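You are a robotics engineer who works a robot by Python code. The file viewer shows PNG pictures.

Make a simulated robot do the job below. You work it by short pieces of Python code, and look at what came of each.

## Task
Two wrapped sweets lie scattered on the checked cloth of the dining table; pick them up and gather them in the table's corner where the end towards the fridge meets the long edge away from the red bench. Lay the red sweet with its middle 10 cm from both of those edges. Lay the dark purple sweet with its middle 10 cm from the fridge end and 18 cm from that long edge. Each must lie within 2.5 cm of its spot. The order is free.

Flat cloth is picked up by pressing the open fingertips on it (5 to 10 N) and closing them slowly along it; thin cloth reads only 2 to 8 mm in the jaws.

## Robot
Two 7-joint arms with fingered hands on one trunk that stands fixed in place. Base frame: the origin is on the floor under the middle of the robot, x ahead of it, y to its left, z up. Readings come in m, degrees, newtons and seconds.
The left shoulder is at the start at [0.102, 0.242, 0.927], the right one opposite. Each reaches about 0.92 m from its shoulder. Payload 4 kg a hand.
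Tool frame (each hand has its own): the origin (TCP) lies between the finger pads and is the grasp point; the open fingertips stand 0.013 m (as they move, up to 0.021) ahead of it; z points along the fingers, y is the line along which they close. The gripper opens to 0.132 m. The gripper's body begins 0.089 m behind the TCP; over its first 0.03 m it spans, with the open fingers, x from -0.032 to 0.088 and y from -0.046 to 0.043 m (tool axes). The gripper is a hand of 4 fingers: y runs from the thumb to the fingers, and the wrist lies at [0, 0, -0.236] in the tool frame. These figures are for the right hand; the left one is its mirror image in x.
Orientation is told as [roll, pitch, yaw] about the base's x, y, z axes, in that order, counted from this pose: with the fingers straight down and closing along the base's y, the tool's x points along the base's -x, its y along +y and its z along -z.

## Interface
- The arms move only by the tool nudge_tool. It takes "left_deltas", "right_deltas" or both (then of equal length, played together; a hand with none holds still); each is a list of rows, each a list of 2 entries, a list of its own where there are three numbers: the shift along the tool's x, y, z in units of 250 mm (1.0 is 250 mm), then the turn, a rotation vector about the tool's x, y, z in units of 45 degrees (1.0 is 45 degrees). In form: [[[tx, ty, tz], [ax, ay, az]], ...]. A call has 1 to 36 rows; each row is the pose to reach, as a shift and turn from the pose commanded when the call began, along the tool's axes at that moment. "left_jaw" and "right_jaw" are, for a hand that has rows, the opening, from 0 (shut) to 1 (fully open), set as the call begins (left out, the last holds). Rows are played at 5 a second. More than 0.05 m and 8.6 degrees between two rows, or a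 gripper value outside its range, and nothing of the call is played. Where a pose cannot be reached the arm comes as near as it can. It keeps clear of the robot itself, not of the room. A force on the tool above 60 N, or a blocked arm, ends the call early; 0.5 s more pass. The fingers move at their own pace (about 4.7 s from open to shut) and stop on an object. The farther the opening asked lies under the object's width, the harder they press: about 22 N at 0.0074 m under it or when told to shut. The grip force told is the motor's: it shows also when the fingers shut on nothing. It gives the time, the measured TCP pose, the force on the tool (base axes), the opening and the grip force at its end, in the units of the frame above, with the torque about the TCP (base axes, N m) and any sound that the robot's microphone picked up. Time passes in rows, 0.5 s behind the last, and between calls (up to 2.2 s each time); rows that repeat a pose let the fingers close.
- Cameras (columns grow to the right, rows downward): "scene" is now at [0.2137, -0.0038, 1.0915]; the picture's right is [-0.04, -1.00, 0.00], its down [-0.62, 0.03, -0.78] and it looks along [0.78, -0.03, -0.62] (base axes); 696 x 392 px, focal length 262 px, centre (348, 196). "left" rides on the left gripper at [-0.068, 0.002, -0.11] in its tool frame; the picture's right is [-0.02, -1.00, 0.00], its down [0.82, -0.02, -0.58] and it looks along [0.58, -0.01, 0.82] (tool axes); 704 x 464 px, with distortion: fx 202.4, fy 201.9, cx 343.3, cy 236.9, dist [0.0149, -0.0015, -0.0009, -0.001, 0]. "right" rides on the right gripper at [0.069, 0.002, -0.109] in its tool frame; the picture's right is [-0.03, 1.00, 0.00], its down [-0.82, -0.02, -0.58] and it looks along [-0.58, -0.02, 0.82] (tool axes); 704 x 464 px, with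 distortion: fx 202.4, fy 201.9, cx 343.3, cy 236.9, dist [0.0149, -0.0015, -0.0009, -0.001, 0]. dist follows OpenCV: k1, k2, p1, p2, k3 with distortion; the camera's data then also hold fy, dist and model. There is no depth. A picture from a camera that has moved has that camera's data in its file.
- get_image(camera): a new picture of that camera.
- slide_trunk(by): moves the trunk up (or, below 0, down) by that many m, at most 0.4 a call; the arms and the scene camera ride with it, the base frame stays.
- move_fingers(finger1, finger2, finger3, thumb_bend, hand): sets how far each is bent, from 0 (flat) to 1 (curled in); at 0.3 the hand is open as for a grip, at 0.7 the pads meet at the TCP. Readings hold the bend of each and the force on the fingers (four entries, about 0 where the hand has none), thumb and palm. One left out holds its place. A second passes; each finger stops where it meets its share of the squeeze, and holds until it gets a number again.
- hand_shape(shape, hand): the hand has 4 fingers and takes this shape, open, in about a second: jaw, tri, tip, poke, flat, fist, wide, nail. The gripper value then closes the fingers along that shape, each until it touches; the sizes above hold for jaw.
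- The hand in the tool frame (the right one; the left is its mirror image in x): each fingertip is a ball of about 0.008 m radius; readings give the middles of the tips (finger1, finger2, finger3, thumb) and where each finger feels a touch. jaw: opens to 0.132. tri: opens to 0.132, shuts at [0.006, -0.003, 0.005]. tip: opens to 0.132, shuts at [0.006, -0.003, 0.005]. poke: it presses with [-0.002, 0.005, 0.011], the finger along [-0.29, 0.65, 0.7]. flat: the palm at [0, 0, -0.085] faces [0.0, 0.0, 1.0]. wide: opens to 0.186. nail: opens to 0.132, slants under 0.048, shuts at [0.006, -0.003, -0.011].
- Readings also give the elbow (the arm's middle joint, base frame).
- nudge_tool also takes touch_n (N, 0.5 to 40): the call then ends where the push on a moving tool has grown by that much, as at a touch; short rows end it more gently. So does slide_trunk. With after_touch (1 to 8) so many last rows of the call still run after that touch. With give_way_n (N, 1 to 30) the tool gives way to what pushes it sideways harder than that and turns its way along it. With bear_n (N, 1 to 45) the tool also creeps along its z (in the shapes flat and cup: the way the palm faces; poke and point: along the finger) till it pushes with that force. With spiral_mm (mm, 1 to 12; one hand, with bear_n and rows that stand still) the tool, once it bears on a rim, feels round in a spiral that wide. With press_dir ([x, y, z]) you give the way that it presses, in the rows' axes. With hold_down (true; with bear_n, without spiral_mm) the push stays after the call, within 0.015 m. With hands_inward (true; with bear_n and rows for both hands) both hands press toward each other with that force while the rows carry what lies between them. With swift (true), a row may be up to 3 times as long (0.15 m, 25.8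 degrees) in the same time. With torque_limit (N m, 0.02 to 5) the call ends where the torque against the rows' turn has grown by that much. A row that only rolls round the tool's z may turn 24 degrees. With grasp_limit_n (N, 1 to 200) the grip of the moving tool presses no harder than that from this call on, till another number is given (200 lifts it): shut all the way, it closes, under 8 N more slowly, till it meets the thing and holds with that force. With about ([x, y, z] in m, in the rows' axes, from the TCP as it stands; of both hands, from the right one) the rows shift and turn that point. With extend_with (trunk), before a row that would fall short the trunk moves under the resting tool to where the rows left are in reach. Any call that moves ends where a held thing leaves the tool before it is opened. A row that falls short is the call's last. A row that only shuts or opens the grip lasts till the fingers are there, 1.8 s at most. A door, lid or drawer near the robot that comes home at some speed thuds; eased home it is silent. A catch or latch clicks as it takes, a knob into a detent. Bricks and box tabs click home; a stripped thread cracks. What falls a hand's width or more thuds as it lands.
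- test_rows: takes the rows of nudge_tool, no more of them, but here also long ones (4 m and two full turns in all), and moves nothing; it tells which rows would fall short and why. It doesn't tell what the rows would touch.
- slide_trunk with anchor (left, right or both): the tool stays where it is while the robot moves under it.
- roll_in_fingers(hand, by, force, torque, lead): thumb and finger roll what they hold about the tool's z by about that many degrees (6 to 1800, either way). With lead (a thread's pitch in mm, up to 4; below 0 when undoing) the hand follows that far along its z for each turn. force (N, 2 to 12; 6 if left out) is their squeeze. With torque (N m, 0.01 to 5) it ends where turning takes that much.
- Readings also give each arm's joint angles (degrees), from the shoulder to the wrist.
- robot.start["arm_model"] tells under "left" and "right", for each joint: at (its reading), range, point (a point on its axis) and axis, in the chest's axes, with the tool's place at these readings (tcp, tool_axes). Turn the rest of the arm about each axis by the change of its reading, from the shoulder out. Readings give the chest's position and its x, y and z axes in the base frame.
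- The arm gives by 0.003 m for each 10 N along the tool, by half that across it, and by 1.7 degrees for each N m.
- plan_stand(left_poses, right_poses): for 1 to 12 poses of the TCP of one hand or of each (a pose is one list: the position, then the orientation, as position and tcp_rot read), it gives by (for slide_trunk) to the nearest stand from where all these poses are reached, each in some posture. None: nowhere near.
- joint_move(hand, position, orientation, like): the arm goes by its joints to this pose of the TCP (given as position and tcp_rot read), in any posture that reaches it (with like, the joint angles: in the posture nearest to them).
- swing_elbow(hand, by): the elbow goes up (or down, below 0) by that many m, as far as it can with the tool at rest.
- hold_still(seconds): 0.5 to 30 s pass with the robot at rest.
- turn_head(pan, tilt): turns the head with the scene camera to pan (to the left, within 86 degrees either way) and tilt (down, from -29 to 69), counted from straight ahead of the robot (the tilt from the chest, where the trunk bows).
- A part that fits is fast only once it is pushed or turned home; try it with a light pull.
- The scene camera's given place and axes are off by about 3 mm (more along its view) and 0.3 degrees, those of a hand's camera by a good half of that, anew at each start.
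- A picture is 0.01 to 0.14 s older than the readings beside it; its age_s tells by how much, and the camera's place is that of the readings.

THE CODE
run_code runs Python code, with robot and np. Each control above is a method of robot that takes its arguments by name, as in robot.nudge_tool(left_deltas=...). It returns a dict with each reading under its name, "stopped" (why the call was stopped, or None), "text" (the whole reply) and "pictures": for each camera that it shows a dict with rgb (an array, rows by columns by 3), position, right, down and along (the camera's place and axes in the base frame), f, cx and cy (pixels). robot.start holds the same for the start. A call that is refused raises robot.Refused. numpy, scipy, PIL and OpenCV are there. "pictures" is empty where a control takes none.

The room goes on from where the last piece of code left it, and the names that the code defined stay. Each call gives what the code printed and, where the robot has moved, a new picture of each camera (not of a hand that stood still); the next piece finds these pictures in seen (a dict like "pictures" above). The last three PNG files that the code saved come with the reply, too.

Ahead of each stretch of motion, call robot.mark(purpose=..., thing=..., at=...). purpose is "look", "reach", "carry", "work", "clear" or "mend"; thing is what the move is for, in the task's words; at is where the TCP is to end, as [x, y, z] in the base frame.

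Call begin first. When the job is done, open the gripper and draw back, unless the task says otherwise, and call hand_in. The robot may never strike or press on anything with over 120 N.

Request:
begin()

```text
The code runs in /workdir/runs/start0.
clock: 0.0
left_position: [0.504, 0.2018, 1.0008]
left_tcp_rot: [0.0, 0.1, -0.1]
left_force: [-0.4, 0.5, -0.1]
left_torque: [-0.02, -0.01, -0.02]
left_gripper_width: 0.1316
left_grasp_force: 0.0
left_shape: jaw
left_bend: [0.3, 0.3, 0.3, 0.3]
left_finger forces: [0.0, 0.0, 0.0, 0.1, 0.0, 0.0]
left_fingertips: [[-0.0182, 0.0747, 0.005], [0.0186, 0.0736, 0.0053], [0.0178, -0.0744, 0.0047], [-0.0172, -0.0742, 0.0049]]
left_joint angles: [141.3, 39.9, -82.4, 93.8, -60.7, 115.2, -27.7]
left_elbow: [0.3444, 0.4466, 1.0873]
right_position: [0.5148, -0.2476, 0.9881]
right_tcp_rot: [0.0, 0.0, 0.0]
right_force: [-0.3, 0.4, -0.1]
right_torque: [-0.02, 0.0, -0.01]
right_gripper_width: 0.1316
right_grasp_force: 0.0
right_shape: jaw
right_bend: [0.3, 0.3, 0.3, 0.3]
right_finger forces: [0.0, 0.0, 0.0, 0.0, 0.1, 0.0]
right_fingertips: [[0.0178, 0.0737, 0.0058], [-0.0181, 0.0744, 0.0039], [-0.0178, -0.0741, 0.0049], [0.018, -0.0742, 0.0047]]
right_joint angles: [141.2, 45.3, -85.0, 94.0, 116.8, -115.2, -34.1]
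right_elbow: [0.3261, -0.4711, 1.0758]
trunk travel left (down, up): [-0.159, 0.597]
chest position: [0.0843, -0.0004, 0.9321]
chest axes: [[0.9469, -0.0002, -0.3217], [0.0002, 1.0, 0.0], [0.3217, -0.0001, 0.9469]]
head pan, tilt: [-2.5, 38.5]
at 0 s; pictures: scene, right, left
```

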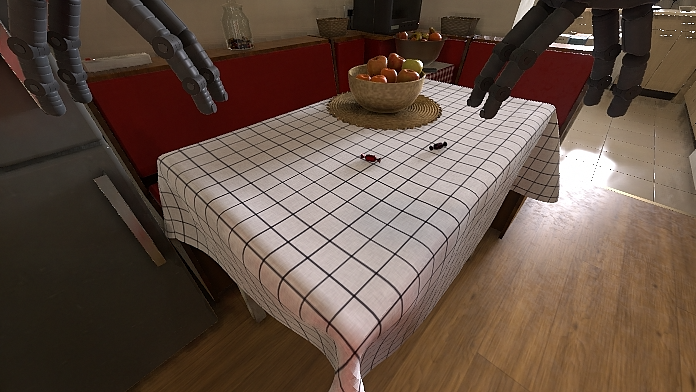

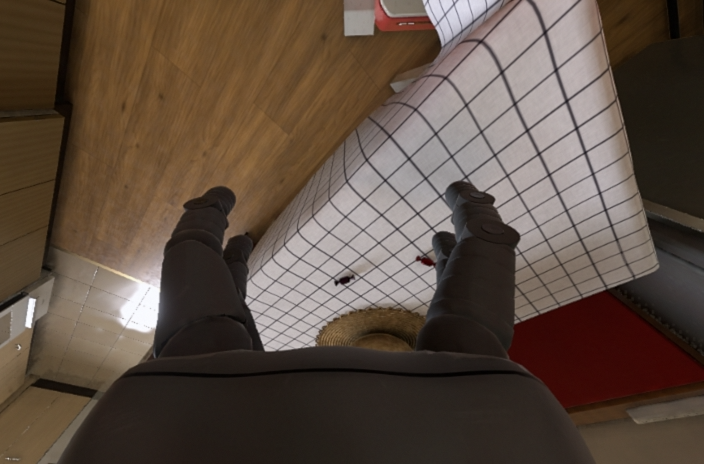

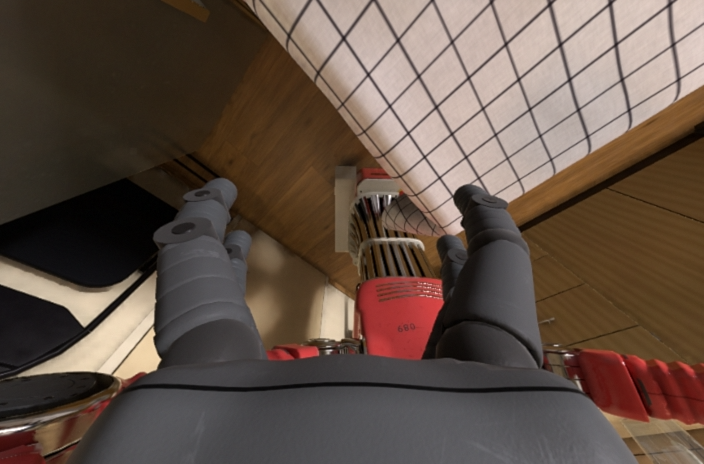

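```python
from PIL import Image
import cv2
S=robot.start
print(S.keys())
for k,p in S['pictures'].items():
    print(k,{a:(b if a!='rgb' else b.shape) for a,b in p.items()})
print(S['arm_model'])
def up(p,name,box=None,s=2):
    im=Image.fromarray(p['rgb'])
    if box: im=im.crop(box)
    im.resize((im.width*s,im.height*s),Image.LANCZOS).save(name)
up(S['pictures']['scene'],'a.png',None,3)
up(S['pictures']['right'],'b.png',None,3)
up(S['pictures']['scene'],'c.png',(330,120,470,190),10)
```

```text
dict_keys(['stopped', 'text', 'clock', 'left_position', 'left_tcp_rot', 'left_force', 'left_torque', 'left_gripper_width', 'left_grasp_force', 'left_shape', 'left_bend', 'left_finger forces', 'left_fingertips', 'left_joint angles', 'left_elbow', 'right_position', 'right_tcp_rot', 'right_force', 'right_torque', 'right_gripper_width', 'right_grasp_force', 'right_shape', 'right_bend', 'right_finger forces', 'right_fingertips', 'right_joint angles', 'right_elbow', 'trunk travel left (down, up)', 'chest position', 'chest axes', 'head pan, tilt', 'pictures', 'arm_model'])
scene {'position': array([ 0.2137, -0.0038,  1.0915]), 'right': array([-0.0444, -0.999 ,  0.    ]), 'down': array([-0.6223,  0.0276, -0.7823]), 'along': array([ 0.7815, -0.0348, -0.6229]), 'f': 261.9, 'cx': 348.0, 'cy': 196.0, 'age_s': 0.037, 'rgb': (392, 696, 3)}
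right {'position': array([ 0.4462, -0.2472,  1.0973]), 'right': array([2.550e-02, 9.997e-01, 2.000e-04]), 'down': array([ 0.8168, -0.021 ,  0.5765]), 'along': array([ 0.5764, -0.0146, -0.8171]), 'f': 202.4, 'cx': 343.3, 'cy': 236.9, 'fy': 201.9, 'dist': array([ 0.0149, -0.0015, -0.0009, -0.001 ,  0.    ]), 'model': 'radial', 'age_s': 0.041, 'rgb': (464, 704, 3)}
left {'position': array([0.5723, 0.2026, 1.1116]), 'right': array([ 2.470e-02, -9.997e-01,  5.000e-04]), 'down': array([-0.8155, -0.0198,  0.5785]), 'along': array([-0.5784, -0.0147, -0.8157]), 'f': 202.4, 'cx': 343.3, 'cy': 236.9, 'fy': 201.9, 'dist': array([ 0.0149, -0.0015, -0.0009, -0.001 ,  0.    ]), 'model': 'radial', 'age_s': 0.025, 'rgb': (464, 704, 3)}
{'left': {'at': [141.28, 39.89, -82.36, 93.78, -60.74, 115.21, -27.69], 'range': [[-66.0, 170.0], [-23.0, 147.0], [-147.0, 147.0], [2.0, 144.0], [-164.0, 164.0], [-115.0, 115.0], [-172.0, 172.0]], 'point': [[0.0184, 0.1704, 0.0012], [0.0184, 0.2424, 0.0012], [0.0693, 0.3104, 0.0647], [0.197, 0.4457, 0.2309], [0.2395, 0.3802, 0.3068], [0.2974, 0.2024, 0.4264], [0.3151, 0.2024, 0.3743]], 'axis': [[0.0, -1.0, 0.0], [-0.781, 0.0, 0.6246], [-0.4793, -0.6413, -0.5992], [0.8273, -0.1021, -0.5524], [-0.2608, 0.8012, -0.5386], [0.8385, 0.4645, 0.2849], [-0.3218, 0.0001, 0.9468]], 'slides': [False, False, False, False, False, False, False], 'tcp': [0.3735, 0.2024, 0.2026], 'tool_axes': [[-0.9468, 0.0002, -0.3218], [0.0002, 1.0, 0.0], [0.3218, -0.0001, -0.9468]]}, 'right': {'at': [141.19, 45.25, -85.01, 94.01, 116.84, -115.22, -34.11], 'range': [[-66.0, 170.0], [-23.0, 147.0], [-147.0, 147.0], [2.0, 144.0], [-164.0, 164.0], [-115.0, 115.0], [-172.0, 172.0]], 'point': [[0.0184, -0.1704, 0.0012], [0.0184, -0.2424, 0.0012], [0.0652, -0.3177, 0.0594], [0.1858, -0.4719, 0.214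], [0.236, -0.414, 0.2914], [0.3122, -0.2477, 0.4171], [0.3299, -0.2477, 0.365]], 'axis': [[0.0, -1.0, 0.0], [0.78, 0.0, -0.6258], [0.4406, -0.7102, 0.5491], [-0.8157, -0.0612, 0.5753], [0.3432, 0.7493, 0.5664], [0.7839, -0.5607, 0.2668], [0.3219, -0.0005, -0.9468]], 'slides': [False, False, False, False, False, False, False], 'tcp': [0.3883, -0.2478, 0.1933], 'tool_axes': [[-0.9468, -0.0001, -0.3219], [0.0001, 1.0, -0.0005], [0.3219, -0.0005, -0.9468]]}}
at 0 s; pictures: c.png
```

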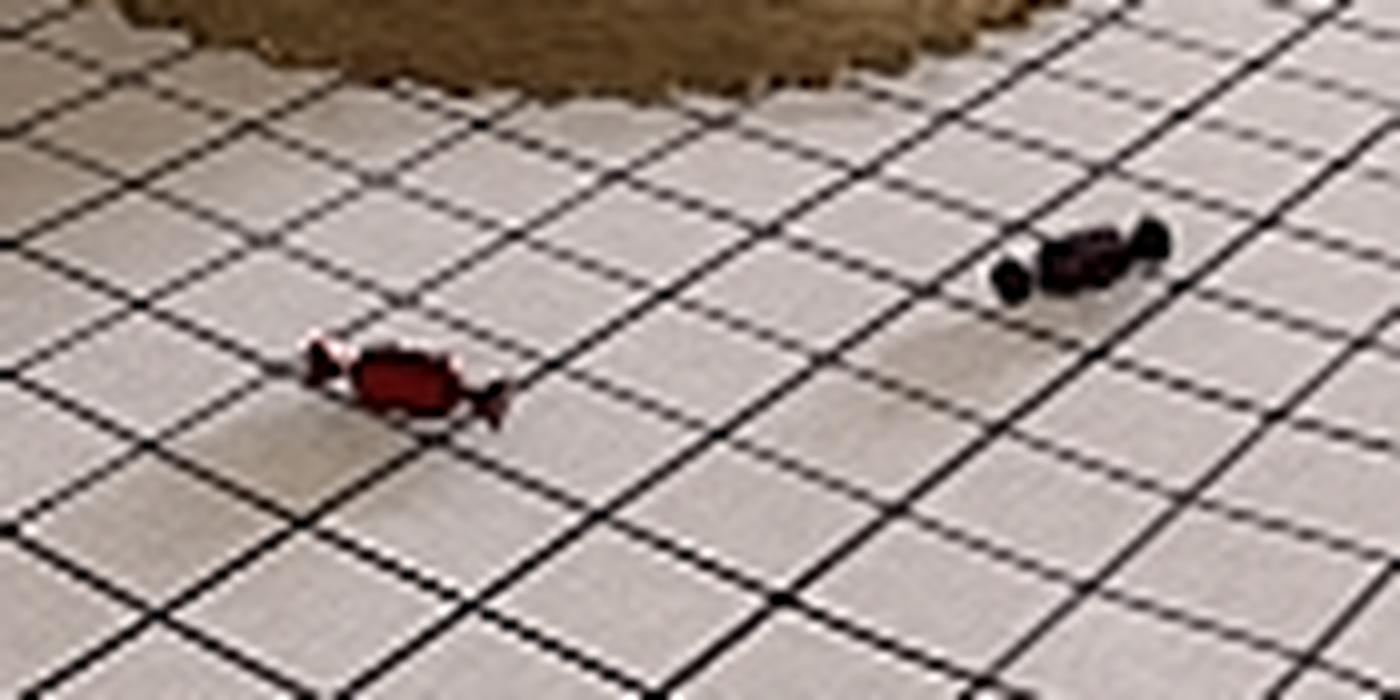

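View /workdir/runs/start0/a.png

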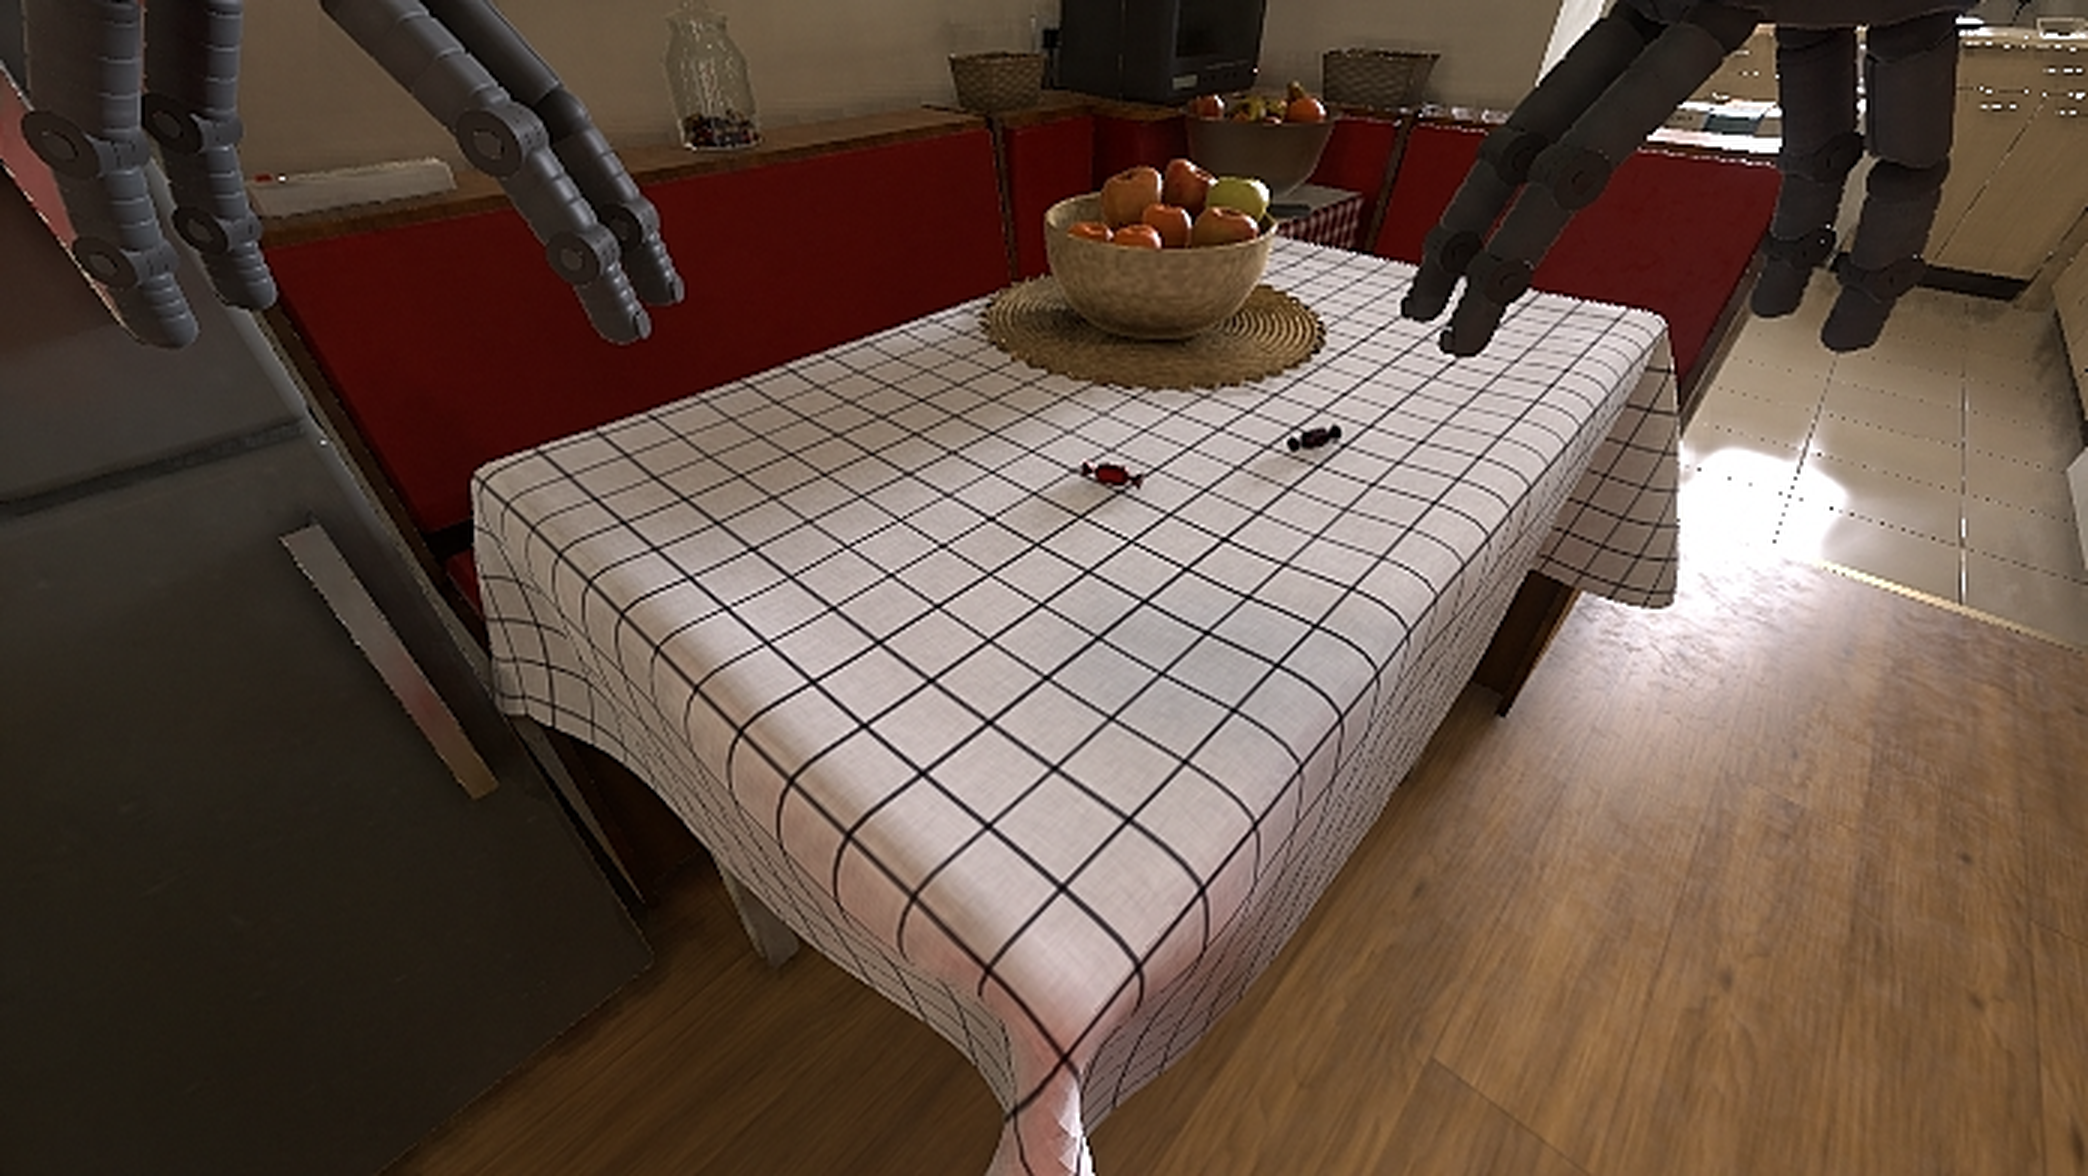

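View /workdir/runs/start0/b.png

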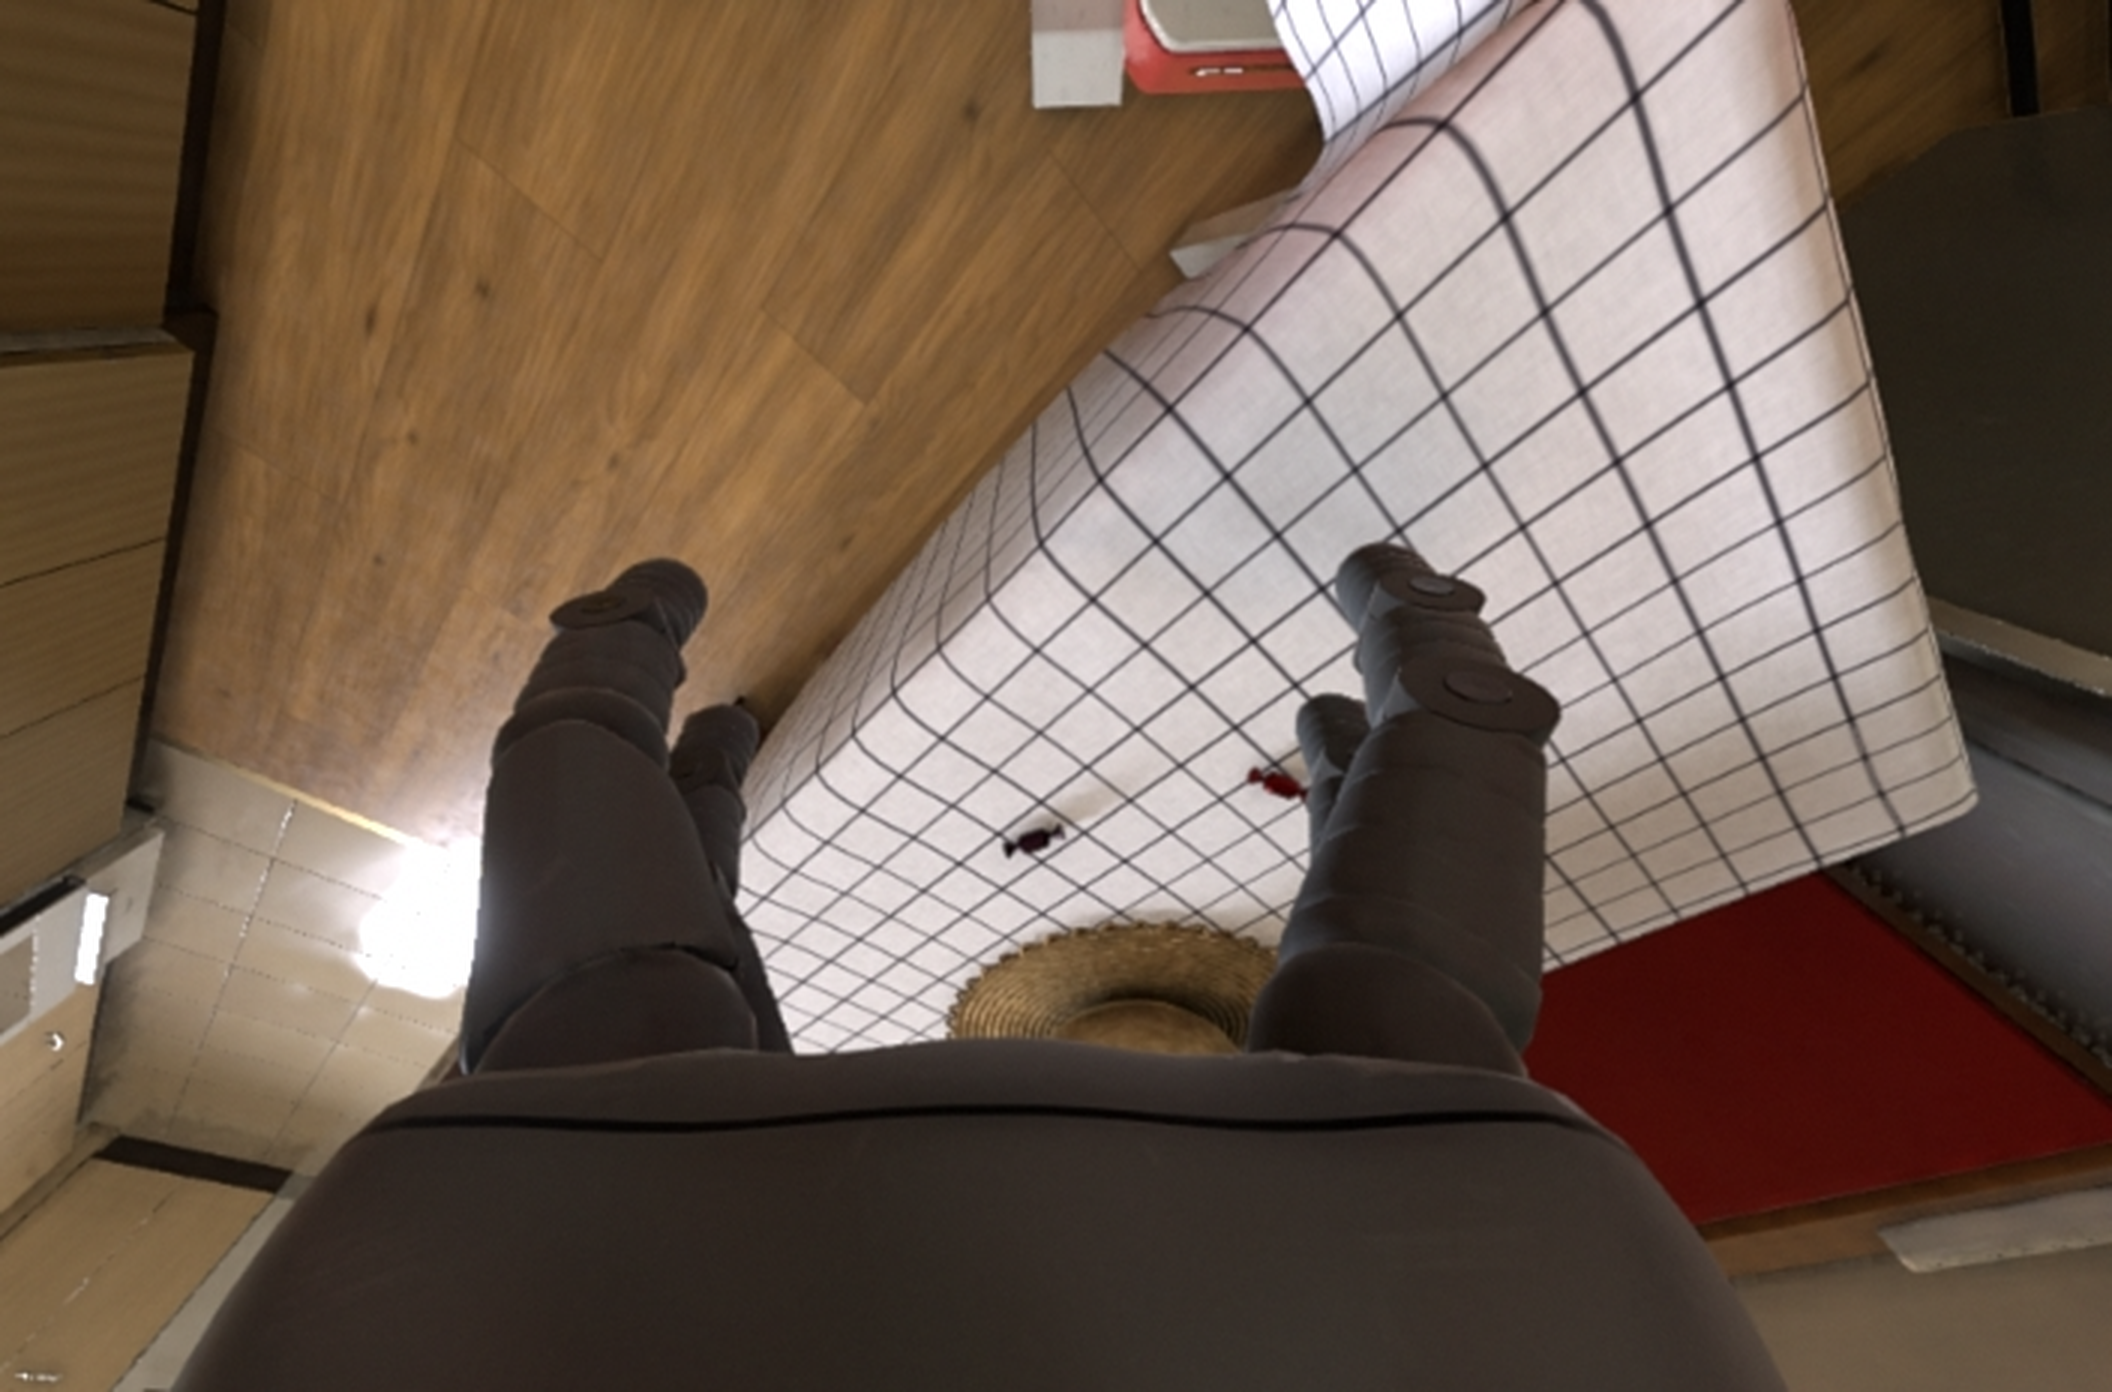

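```python
def ray(p,u,v):
    fy=p.get('fy',p['f'])
    if 'dist' in p:
        K=np.array([[p['f'],0,p['cx']],[0,fy,p['cy']],[0,0,1]])
        x,y=cv2.undistortPointsIter(np.array([[[u,v]]],float),K,np.array(p['dist']),None,None,(3,50,1e-9))[0,0]
    else:
        x=(u-p['cx'])/p['f'];y=(v-p['cy'])/fy
    d=x*np.array(p['right'])+y*np.array(p['down'])+np.array(p['along'])
    return np.array(p['position']),d/np.linalg.norm(d)
def proj(p,P):
    P=np.asarray(P,float);d=P-np.array(p['position'])
    z=d@np.array(p['along']);x=d@np.array(p['right'])/z;y=d@np.array(p['down'])/z
    if 'dist' in p:
        k1,k2,p1,p2,k3=p['dist'];r2=x*x+y*y;r2c=r2
        g=1+k1*r2+k2*r2**2+k3*r2**3
        x,y=x*g+2*p1*x*y+p2*(r2+2*x*x),y*g+p1*(r2+2*y*y)+2*p2*x*y
        x=np.where(r2<8,x,1e3)
    u=p['f']*x+p['cx'];v=p.get('fy',p['f'])*y+p['cy']
    u=np.where(z>0,u,-1e4)
    return np.stack([u,v],-1)
def tri(rs):
    A=np.zeros((3,3));b=np.zeros(3)
    for o,d in rs:
        M=np.eye(3)-np.outer(d,d);A+=M;b+=M@o
    P=np.linalg.solve(A,b)
    return P,[np.linalg.norm(np.cross(P-o,d)) for o,d in rs]
def onz(p,u,v,z):
    o,d=ray(p,u,v);return o+d*(z-o[2])/d[2]
sc,rc,lc=[S['pictures'][k] for k in('scene','right','left')]
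f3=lambda u,v:((u+.5)/3-.5,(v+.5)/3-.5)
print('red',tri([ray(sc,330+40.5-.5,120+38.2-.5),ray(rc,*f3(1279,784))]))
print('purple',tri([ray(sc,330+108.3-.5,120+26.2-.5),ray(rc,*f3(1034,840))]))
def ortho(p,z,x0=0.2,x1=1.3,y0=-0.65,y1=0.65,res=0.001):
    xs=np.arange(x1,x0,-res);ys=np.arange(y1,y0,-res)
    X,Y=np.meshgrid(xs,ys,indexing='ij')
    uv=proj(p,np.stack([X,Y,np.full_like(X,z)],-1)).astype(np.float32)
    return cv2.remap(p['rgb'],uv[...,0],uv[...,1],cv2.INTER_CUBIC)
```

```text
red (array([ 0.73837553, -0.07962596,  0.78147832]), [np.float64(0.0029381873374291112), np.float64(0.0029381873374292665)])
purple (array([ 0.78570306, -0.252411  ,  0.78459991]), [np.float64(0.0018726410897182708), np.float64(0.0018726410897183063)])
at 0 s; pictures: none, as the robot has not moved
```

```python
z0=0.775
for n,p in zip('abc',(sc,rc,lc)):
    Image.fromarray(ortho(p,z0)).save(n+'.png')
```

```text
at 0 s; pictures: a.png, b.png, c.png
```

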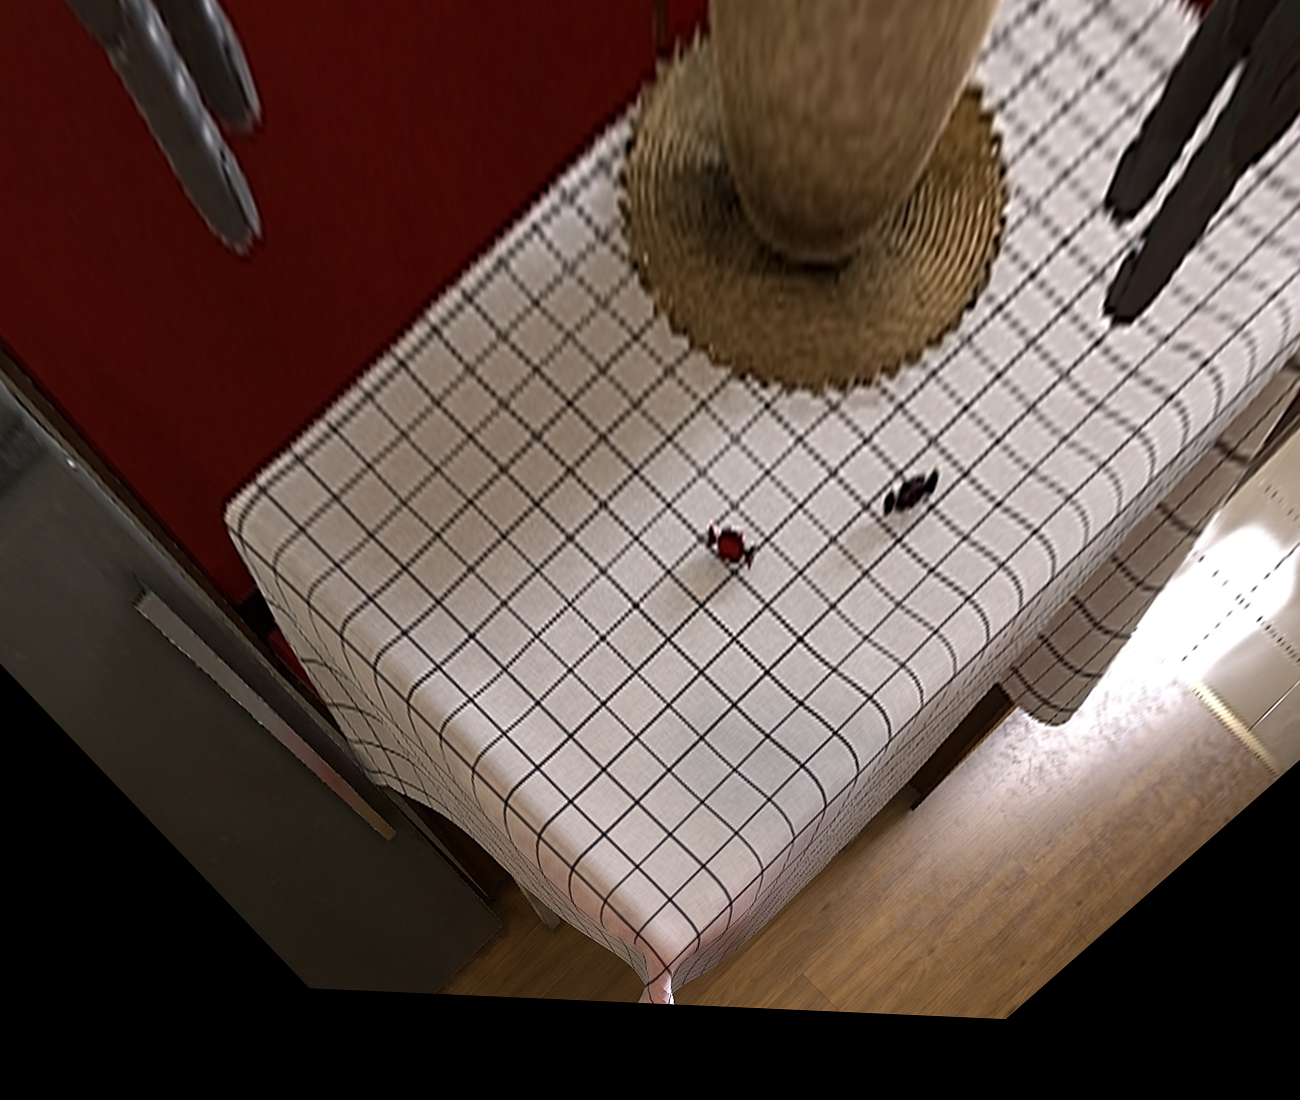

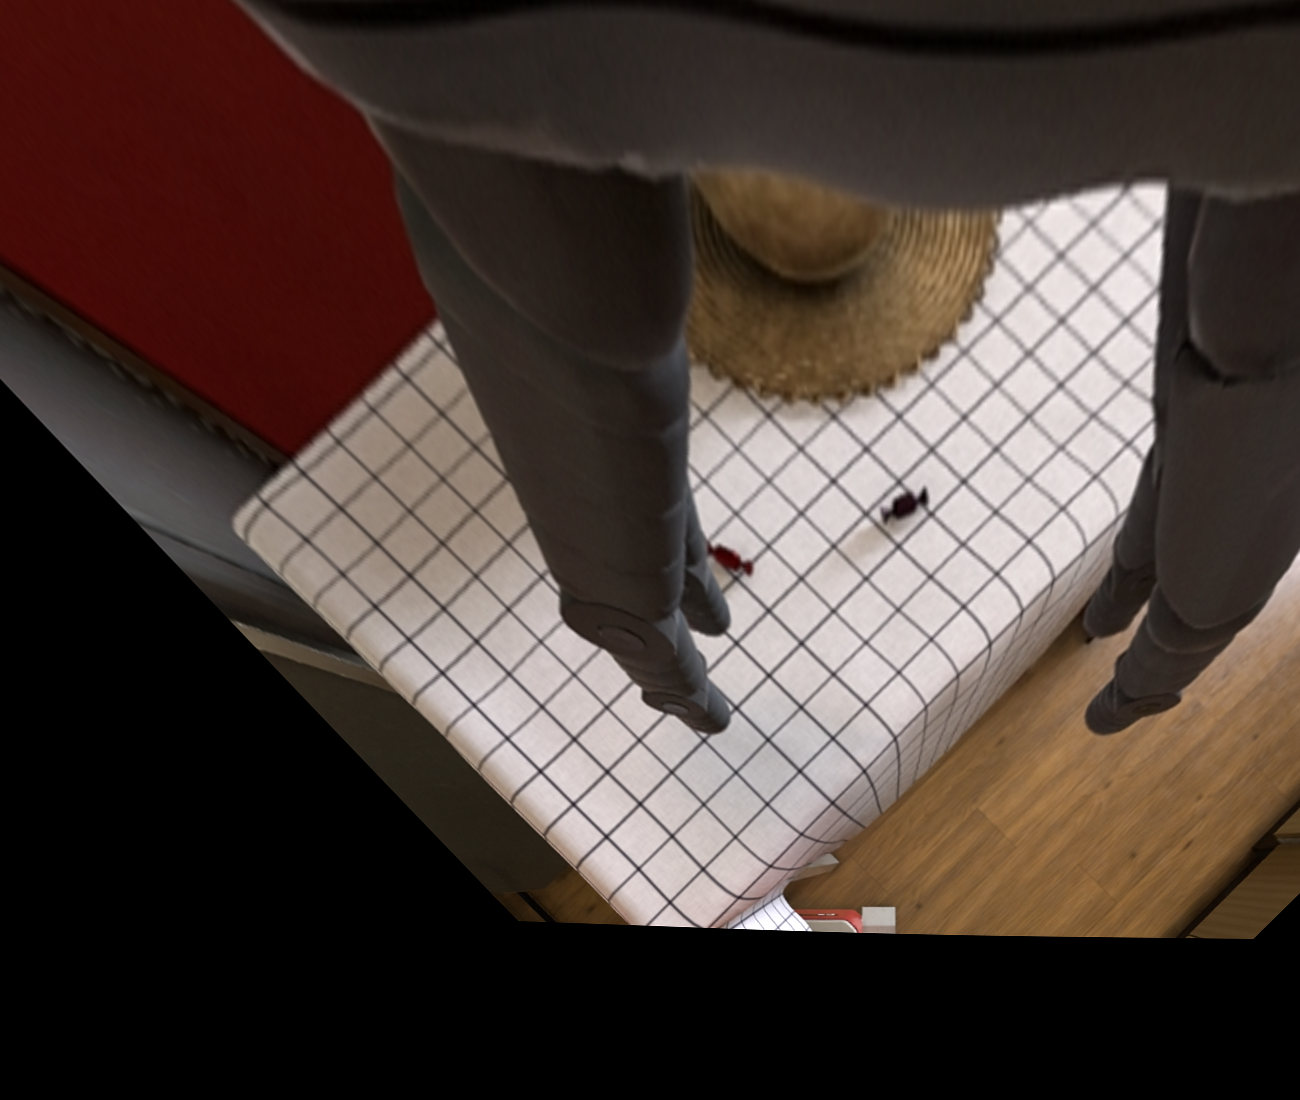

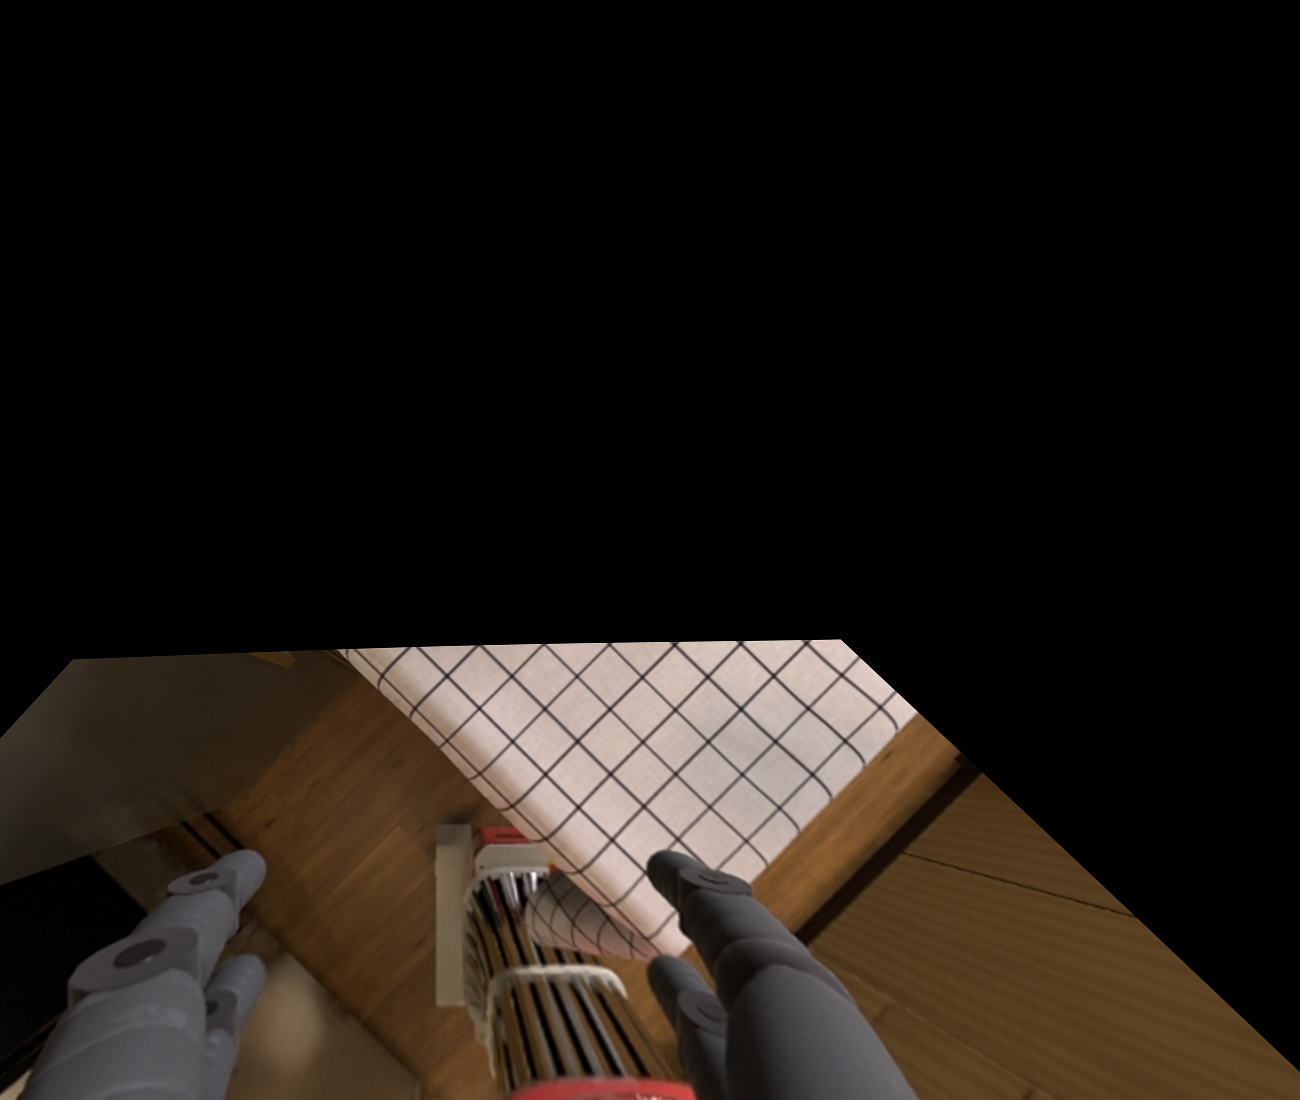

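```python
from scipy import ndimage as ndi
O={n:ortho(p,z0) for n,p in zip('srl',(sc,rc,lc))}
cams=dict(s=sc,r=rc,l=lc)
def xresp(im):
    g=im.astype(float).mean(2)
    d=1-g/(ndi.gaussian_filter(ndi.maximum_filter(g,9),3)+1)
    k1=np.eye(21)/21;k2=k1[::-1]
    a=ndi.gaussian_filter(cv2.filter2D(d,-1,k1),1);b=ndi.gaussian_filter(cv2.filter2D(d,-1,k2),1)
    return a*b
Rr={n:xresp(O[n]) for n in O}
def peak(n,u,v,r=9):
    u=int(round(u));v=int(round(v))
    w=Rr[n][v-r:v+r+1,u-r:u+r+1]
    j,i=np.unravel_index(w.argmax(),w.shape)
    if i in(0,2*r) or j in (0,2*r) or O[n][v-r:v+r+1,u-r:u+r+1].mean()<110: return None
    du=.5*(w[j,i-1]-w[j,i+1])/(w[j,i-1]-2*w[j,i]+w[j,i+1]);dv=.5*(w[j-1,i]-w[j+1,i])/(w[j-1,i]-2*w[j,i]+w[j+1,i])
    return u-r+i+du,v-r+j+dv
base=dict(s=(668,899),r=(672,900),l=(677,905))
G={}
for i in range(0,10):
  for j in range(0,10):
    rs=[];ns=''
    for n in 'srl':
        u,v=base[n];k=dict(s=32.9,r=32.2,l=32.8)[n]
        q=peak(n,u+k*(i-j),v-k*(i+j))
        if q:
            P=np.array([1.3-q[1]*.001,0.65-q[0]*.001,z0]);o=cams[n]['position'];d=P-o
            rs.append((o,d/np.linalg.norm(d)));ns+=n
    if len(rs)>=2:
        P,e=tri(rs);G[i,j]=P;print(i,j,ns,P.round(4),np.round(e,4))
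```

```text
0 0 sr [ 0.3989 -0.02    0.7768] [0.0009 0.0009]
0 1 srl [0.4307 0.0098 0.7804] [0.0033 0.0019 0.0023]
0 2 srl [0.4626 0.0425 0.7794] [0.0031 0.0021 0.002 ]
0 3 srl [0.4948 0.0755 0.7792] [0.0031 0.0022 0.0018]
0 4 srl [0.5274 0.108  0.7796] [0.0032 0.0023 0.0017]
0 5 srl [0.5597 0.1403 0.7802] [0.0032 0.0024 0.0017]
0 6 srl [0.5924 0.1728 0.7804] [0.0033 0.0024 0.0016]
0 7 srl [0.6245 0.2047 0.7801] [0.0034 0.0025 0.0016]
0 8 sr [0.6614 0.2423 0.7767] [0.0023 0.0023]
1 0 sr [ 0.4319 -0.0531  0.7771] [0.001 0.001]
1 1 srl [ 0.4634 -0.0224  0.779 ] [0.0029 0.0018 0.002 ]
1 2 srl [0.4954 0.0103 0.778 ] [0.003  0.002  0.0019]
1 3 srl [0.5273 0.0431 0.778 ] [0.003  0.0021 0.0018]
1 4 srl [0.5598 0.0758 0.7782] [0.0031 0.0022 0.0017]
1 5 srl [0.5921 0.108  0.7784] [0.0032 0.0023 0.0016]
1 6 srl [0.6245 0.1405 0.7785] [0.0033 0.0024 0.0015]
1 7 sr [0.6608 0.1767 0.7753] [0.0021 0.0021]
2 0 srl [ 0.4625 -0.0869  0.782 ] [0.0028 0.0015 0.0021]
2 1 srl [ 0.495  -0.054   0.7792] [0.0028 0.0017 0.0019]
2 2 srl [ 0.5273 -0.0213  0.7779] [0.0029 0.0018 0.0018]
2 3 srl [0.5591 0.0111 0.778 ] [0.003  0.002  0.0017]
2 4 srl [0.5916 0.0436 0.7782] [0.003  0.0021 0.0016]
2 5 srl [0.624  0.076  0.7784] [0.0031 0.0022 0.0014]
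2 6 sr [0.6604 0.112  0.7754] [0.002 0.002]
2 7 sr [0.6929 0.1444 0.7754] [0.0021 0.0021]
3 0 srl [ 0.4948 -0.1187  0.7828] [0.0027 0.0013 0.0019]
3 1 srl [ 0.5269 -0.086   0.7792] [0.0027 0.0015 0.0017]
3 2 srl [ 0.5592 -0.0535  0.778 ] [0.0028 0.0018 0.0016]
3 3 sl [ 0.5896 -0.0192  0.781 ] [0.0015 0.0015]
3 4 sl [0.6215 0.0133 0.7815] [0.0014 0.0014]
3 7 sr [0.7256 0.1113 0.7754] [0.0023 0.0023]
4 0 srl [ 0.5272 -0.1508  0.7831] [0.0024 0.0012 0.0017]
4 1 srl [ 0.5592 -0.1181  0.7798] [0.0026 0.0014 0.0016]
4 2 srl [ 0.5912 -0.0857  0.7784] [0.0027 0.0017 0.0015]
4 3 sl [ 0.6219 -0.051   0.7811] [0.0014 0.0014]
5 0 srl [ 0.5596 -0.1831  0.7829] [0.0022 0.001  0.0016]
5 1 srl [ 0.5917 -0.1507  0.7796] [0.0024 0.0014 0.0015]
5 2 srl [ 0.6238 -0.1181  0.7783] [0.0026 0.0017 0.0014]
5 3 sr [ 0.6588 -0.0846  0.7752] [0.0018 0.0018]
6 0 srl [ 0.592  -0.2155  0.784 ] [0.0022 0.0012 0.0017]
6 1 srl [ 0.624  -0.183   0.7802] [0.0021 0.0014 0.0014]
6 2 sr [ 0.6583 -0.15    0.7755] [0.0017 0.0017]
6 3 sr [ 0.6911 -0.1171  0.7756] [0.0018 0.0018]
7 0 sr [ 0.6254 -0.2475  0.7812] [0.0011 0.0011]
7 1 sr [ 0.6578 -0.2148  0.7772] [0.0014 0.0014]
7 2 sr [ 0.6902 -0.1822  0.7759] [0.0016 0.0016]
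7 3 sr [ 0.7229 -0.1498  0.7761] [0.0018 0.0018]
7 4 sr [ 0.7557 -0.117   0.776 ] [0.0021 0.0021]
7 5 sr [ 0.7885 -0.0843  0.7759] [0.0022 0.0022]
7 6 sr [ 0.8213 -0.0522  0.776 ] [0.0023 0.0023]
8 0 sr [ 0.6575 -0.2794  0.7818] [0.0011 0.0011]
8 1 sr [ 0.6904 -0.2469  0.7774] [0.0015 0.0015]
8 2 sr [ 0.7225 -0.2147  0.7763] [0.0018 0.0018]
8 3 sr [ 0.755  -0.1825  0.7765] [0.0019 0.0019]
8 4 sr [ 0.7882 -0.1497  0.7763] [0.0021 0.0021]
8 5 sr [ 0.821  -0.1172  0.7763] [0.0023 0.0023]
8 6 sr [ 0.8537 -0.0851  0.7763] [0.0023 0.0023]
9 0 sr [ 0.6892 -0.311   0.7822] [0.0012 0.0012]
9 1 sr [ 0.7223 -0.2788  0.7785] [0.0016 0.0016]
9 2 sr [ 0.7541 -0.2472  0.7768] [0.0017 0.0017]
9 3 sr [ 0.7871 -0.2147  0.7766] [0.002 0.002]
9 4 sr [ 0.8202 -0.182   0.7765] [0.0021 0.0021]
9 5 sr [ 0.8528 -0.1491  0.7765] [0.0023 0.0023]
9 6 sr [ 0.8864 -0.1169  0.7764] [0.0024 0.0024]
at 0 s; pictures: none, as the robot has not moved
```

```python
ab=lambda P:np.array([(P[0]-P[1])/2**.5,(P[0]+P[1])/2**.5,P[2]])
xy=lambda a,b,z:np.array([(a+b)/2**.5,(b-a)/2**.5,z])
for k in [(0,0),(0,1),(0,4),(0,7),(2,0),(6,0),(9,0)]: print(k,ab(G[k]).round(4))
# crossings (i,-1)
for s_,r_ in [((1139,972),(1575,-5)),((1203,890),(1443,125)),((1256,824),(1338,235)),((1302,768),(1247,330)),((1342,717),(1170,408)),((1378,673),(1102,480)),((1408,637),(1040,543))]:
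    P,e=tri([ray(sc,*f3(*s_)),ray(rc,*f3(*r_))]);print(ab(P).round(4),np.round(e,4))
def side(p,b,res=0.0005):
    A,Z=np.meshgrid(np.arange(0.2,0.9,res),np.arange(0.81,0.55,-res))
    P=np.stack([(A+b)/2**.5,(b-A)/2**.5,Z],-1)
    uv=proj(p,P).astype(np.float32)
    return cv2.remap(p['rgb'],uv[...,0],uv[...,1],cv2.INTER_CUBIC)
Image.fromarray(np.vstack([side(sc,0.22),side(rc,0.22)])).save('a.png')
def endv(p,a,res=0.0005):
    B,Z=np.meshgrid(np.arange(0.9,0.2,-res),np.arange(0.81,0.55,-res))
    P=np.stack([(a+B)/2**.5,(B-a)/2**.5,Z],-1)
    uv=proj(p,P).astype(np.float32)
    return cv2.remap(p['rgb'],uv[...,0],uv[...,1],cv2.INTER_CUBIC)
Image.fromarray(np.vstack([endv(sc,0.245),endv(sc,0.235)])).save('b.png')
up(lc,'c.png',(230,0,530,260),5)
```

```text
(0, 0) [0.2962 0.268  0.7768]
(0, 1) [0.2976 0.3114 0.7804]
(0, 4) [0.2966 0.4493 0.7796]
(0, 7) [0.2968 0.5864 0.7801]
(2, 0) [0.3885 0.2656 0.782 ]
(6, 0) [0.5709 0.2662 0.784 ]
(9, 0) [0.7073 0.2674 0.7822]
[0.2953 0.2259 0.7644] [0.001 0.001]
[0.3433 0.2252 0.7659] [0.0003 0.0003]
[0.3891 0.2254 0.7667] [0.0003 0.0003]
[0.4352 0.2258 0.7663] [0.0001 0.0001]
[0.4799 0.2255 0.7683] [0.0007 0.0007]
[0.5256 0.2259 0.7687] [0.0004 0.0004]
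[0.5729 0.2267 0.7649] [0.0003 0.0003]
at 0 s; pictures: a.png, b.png, c.png
```

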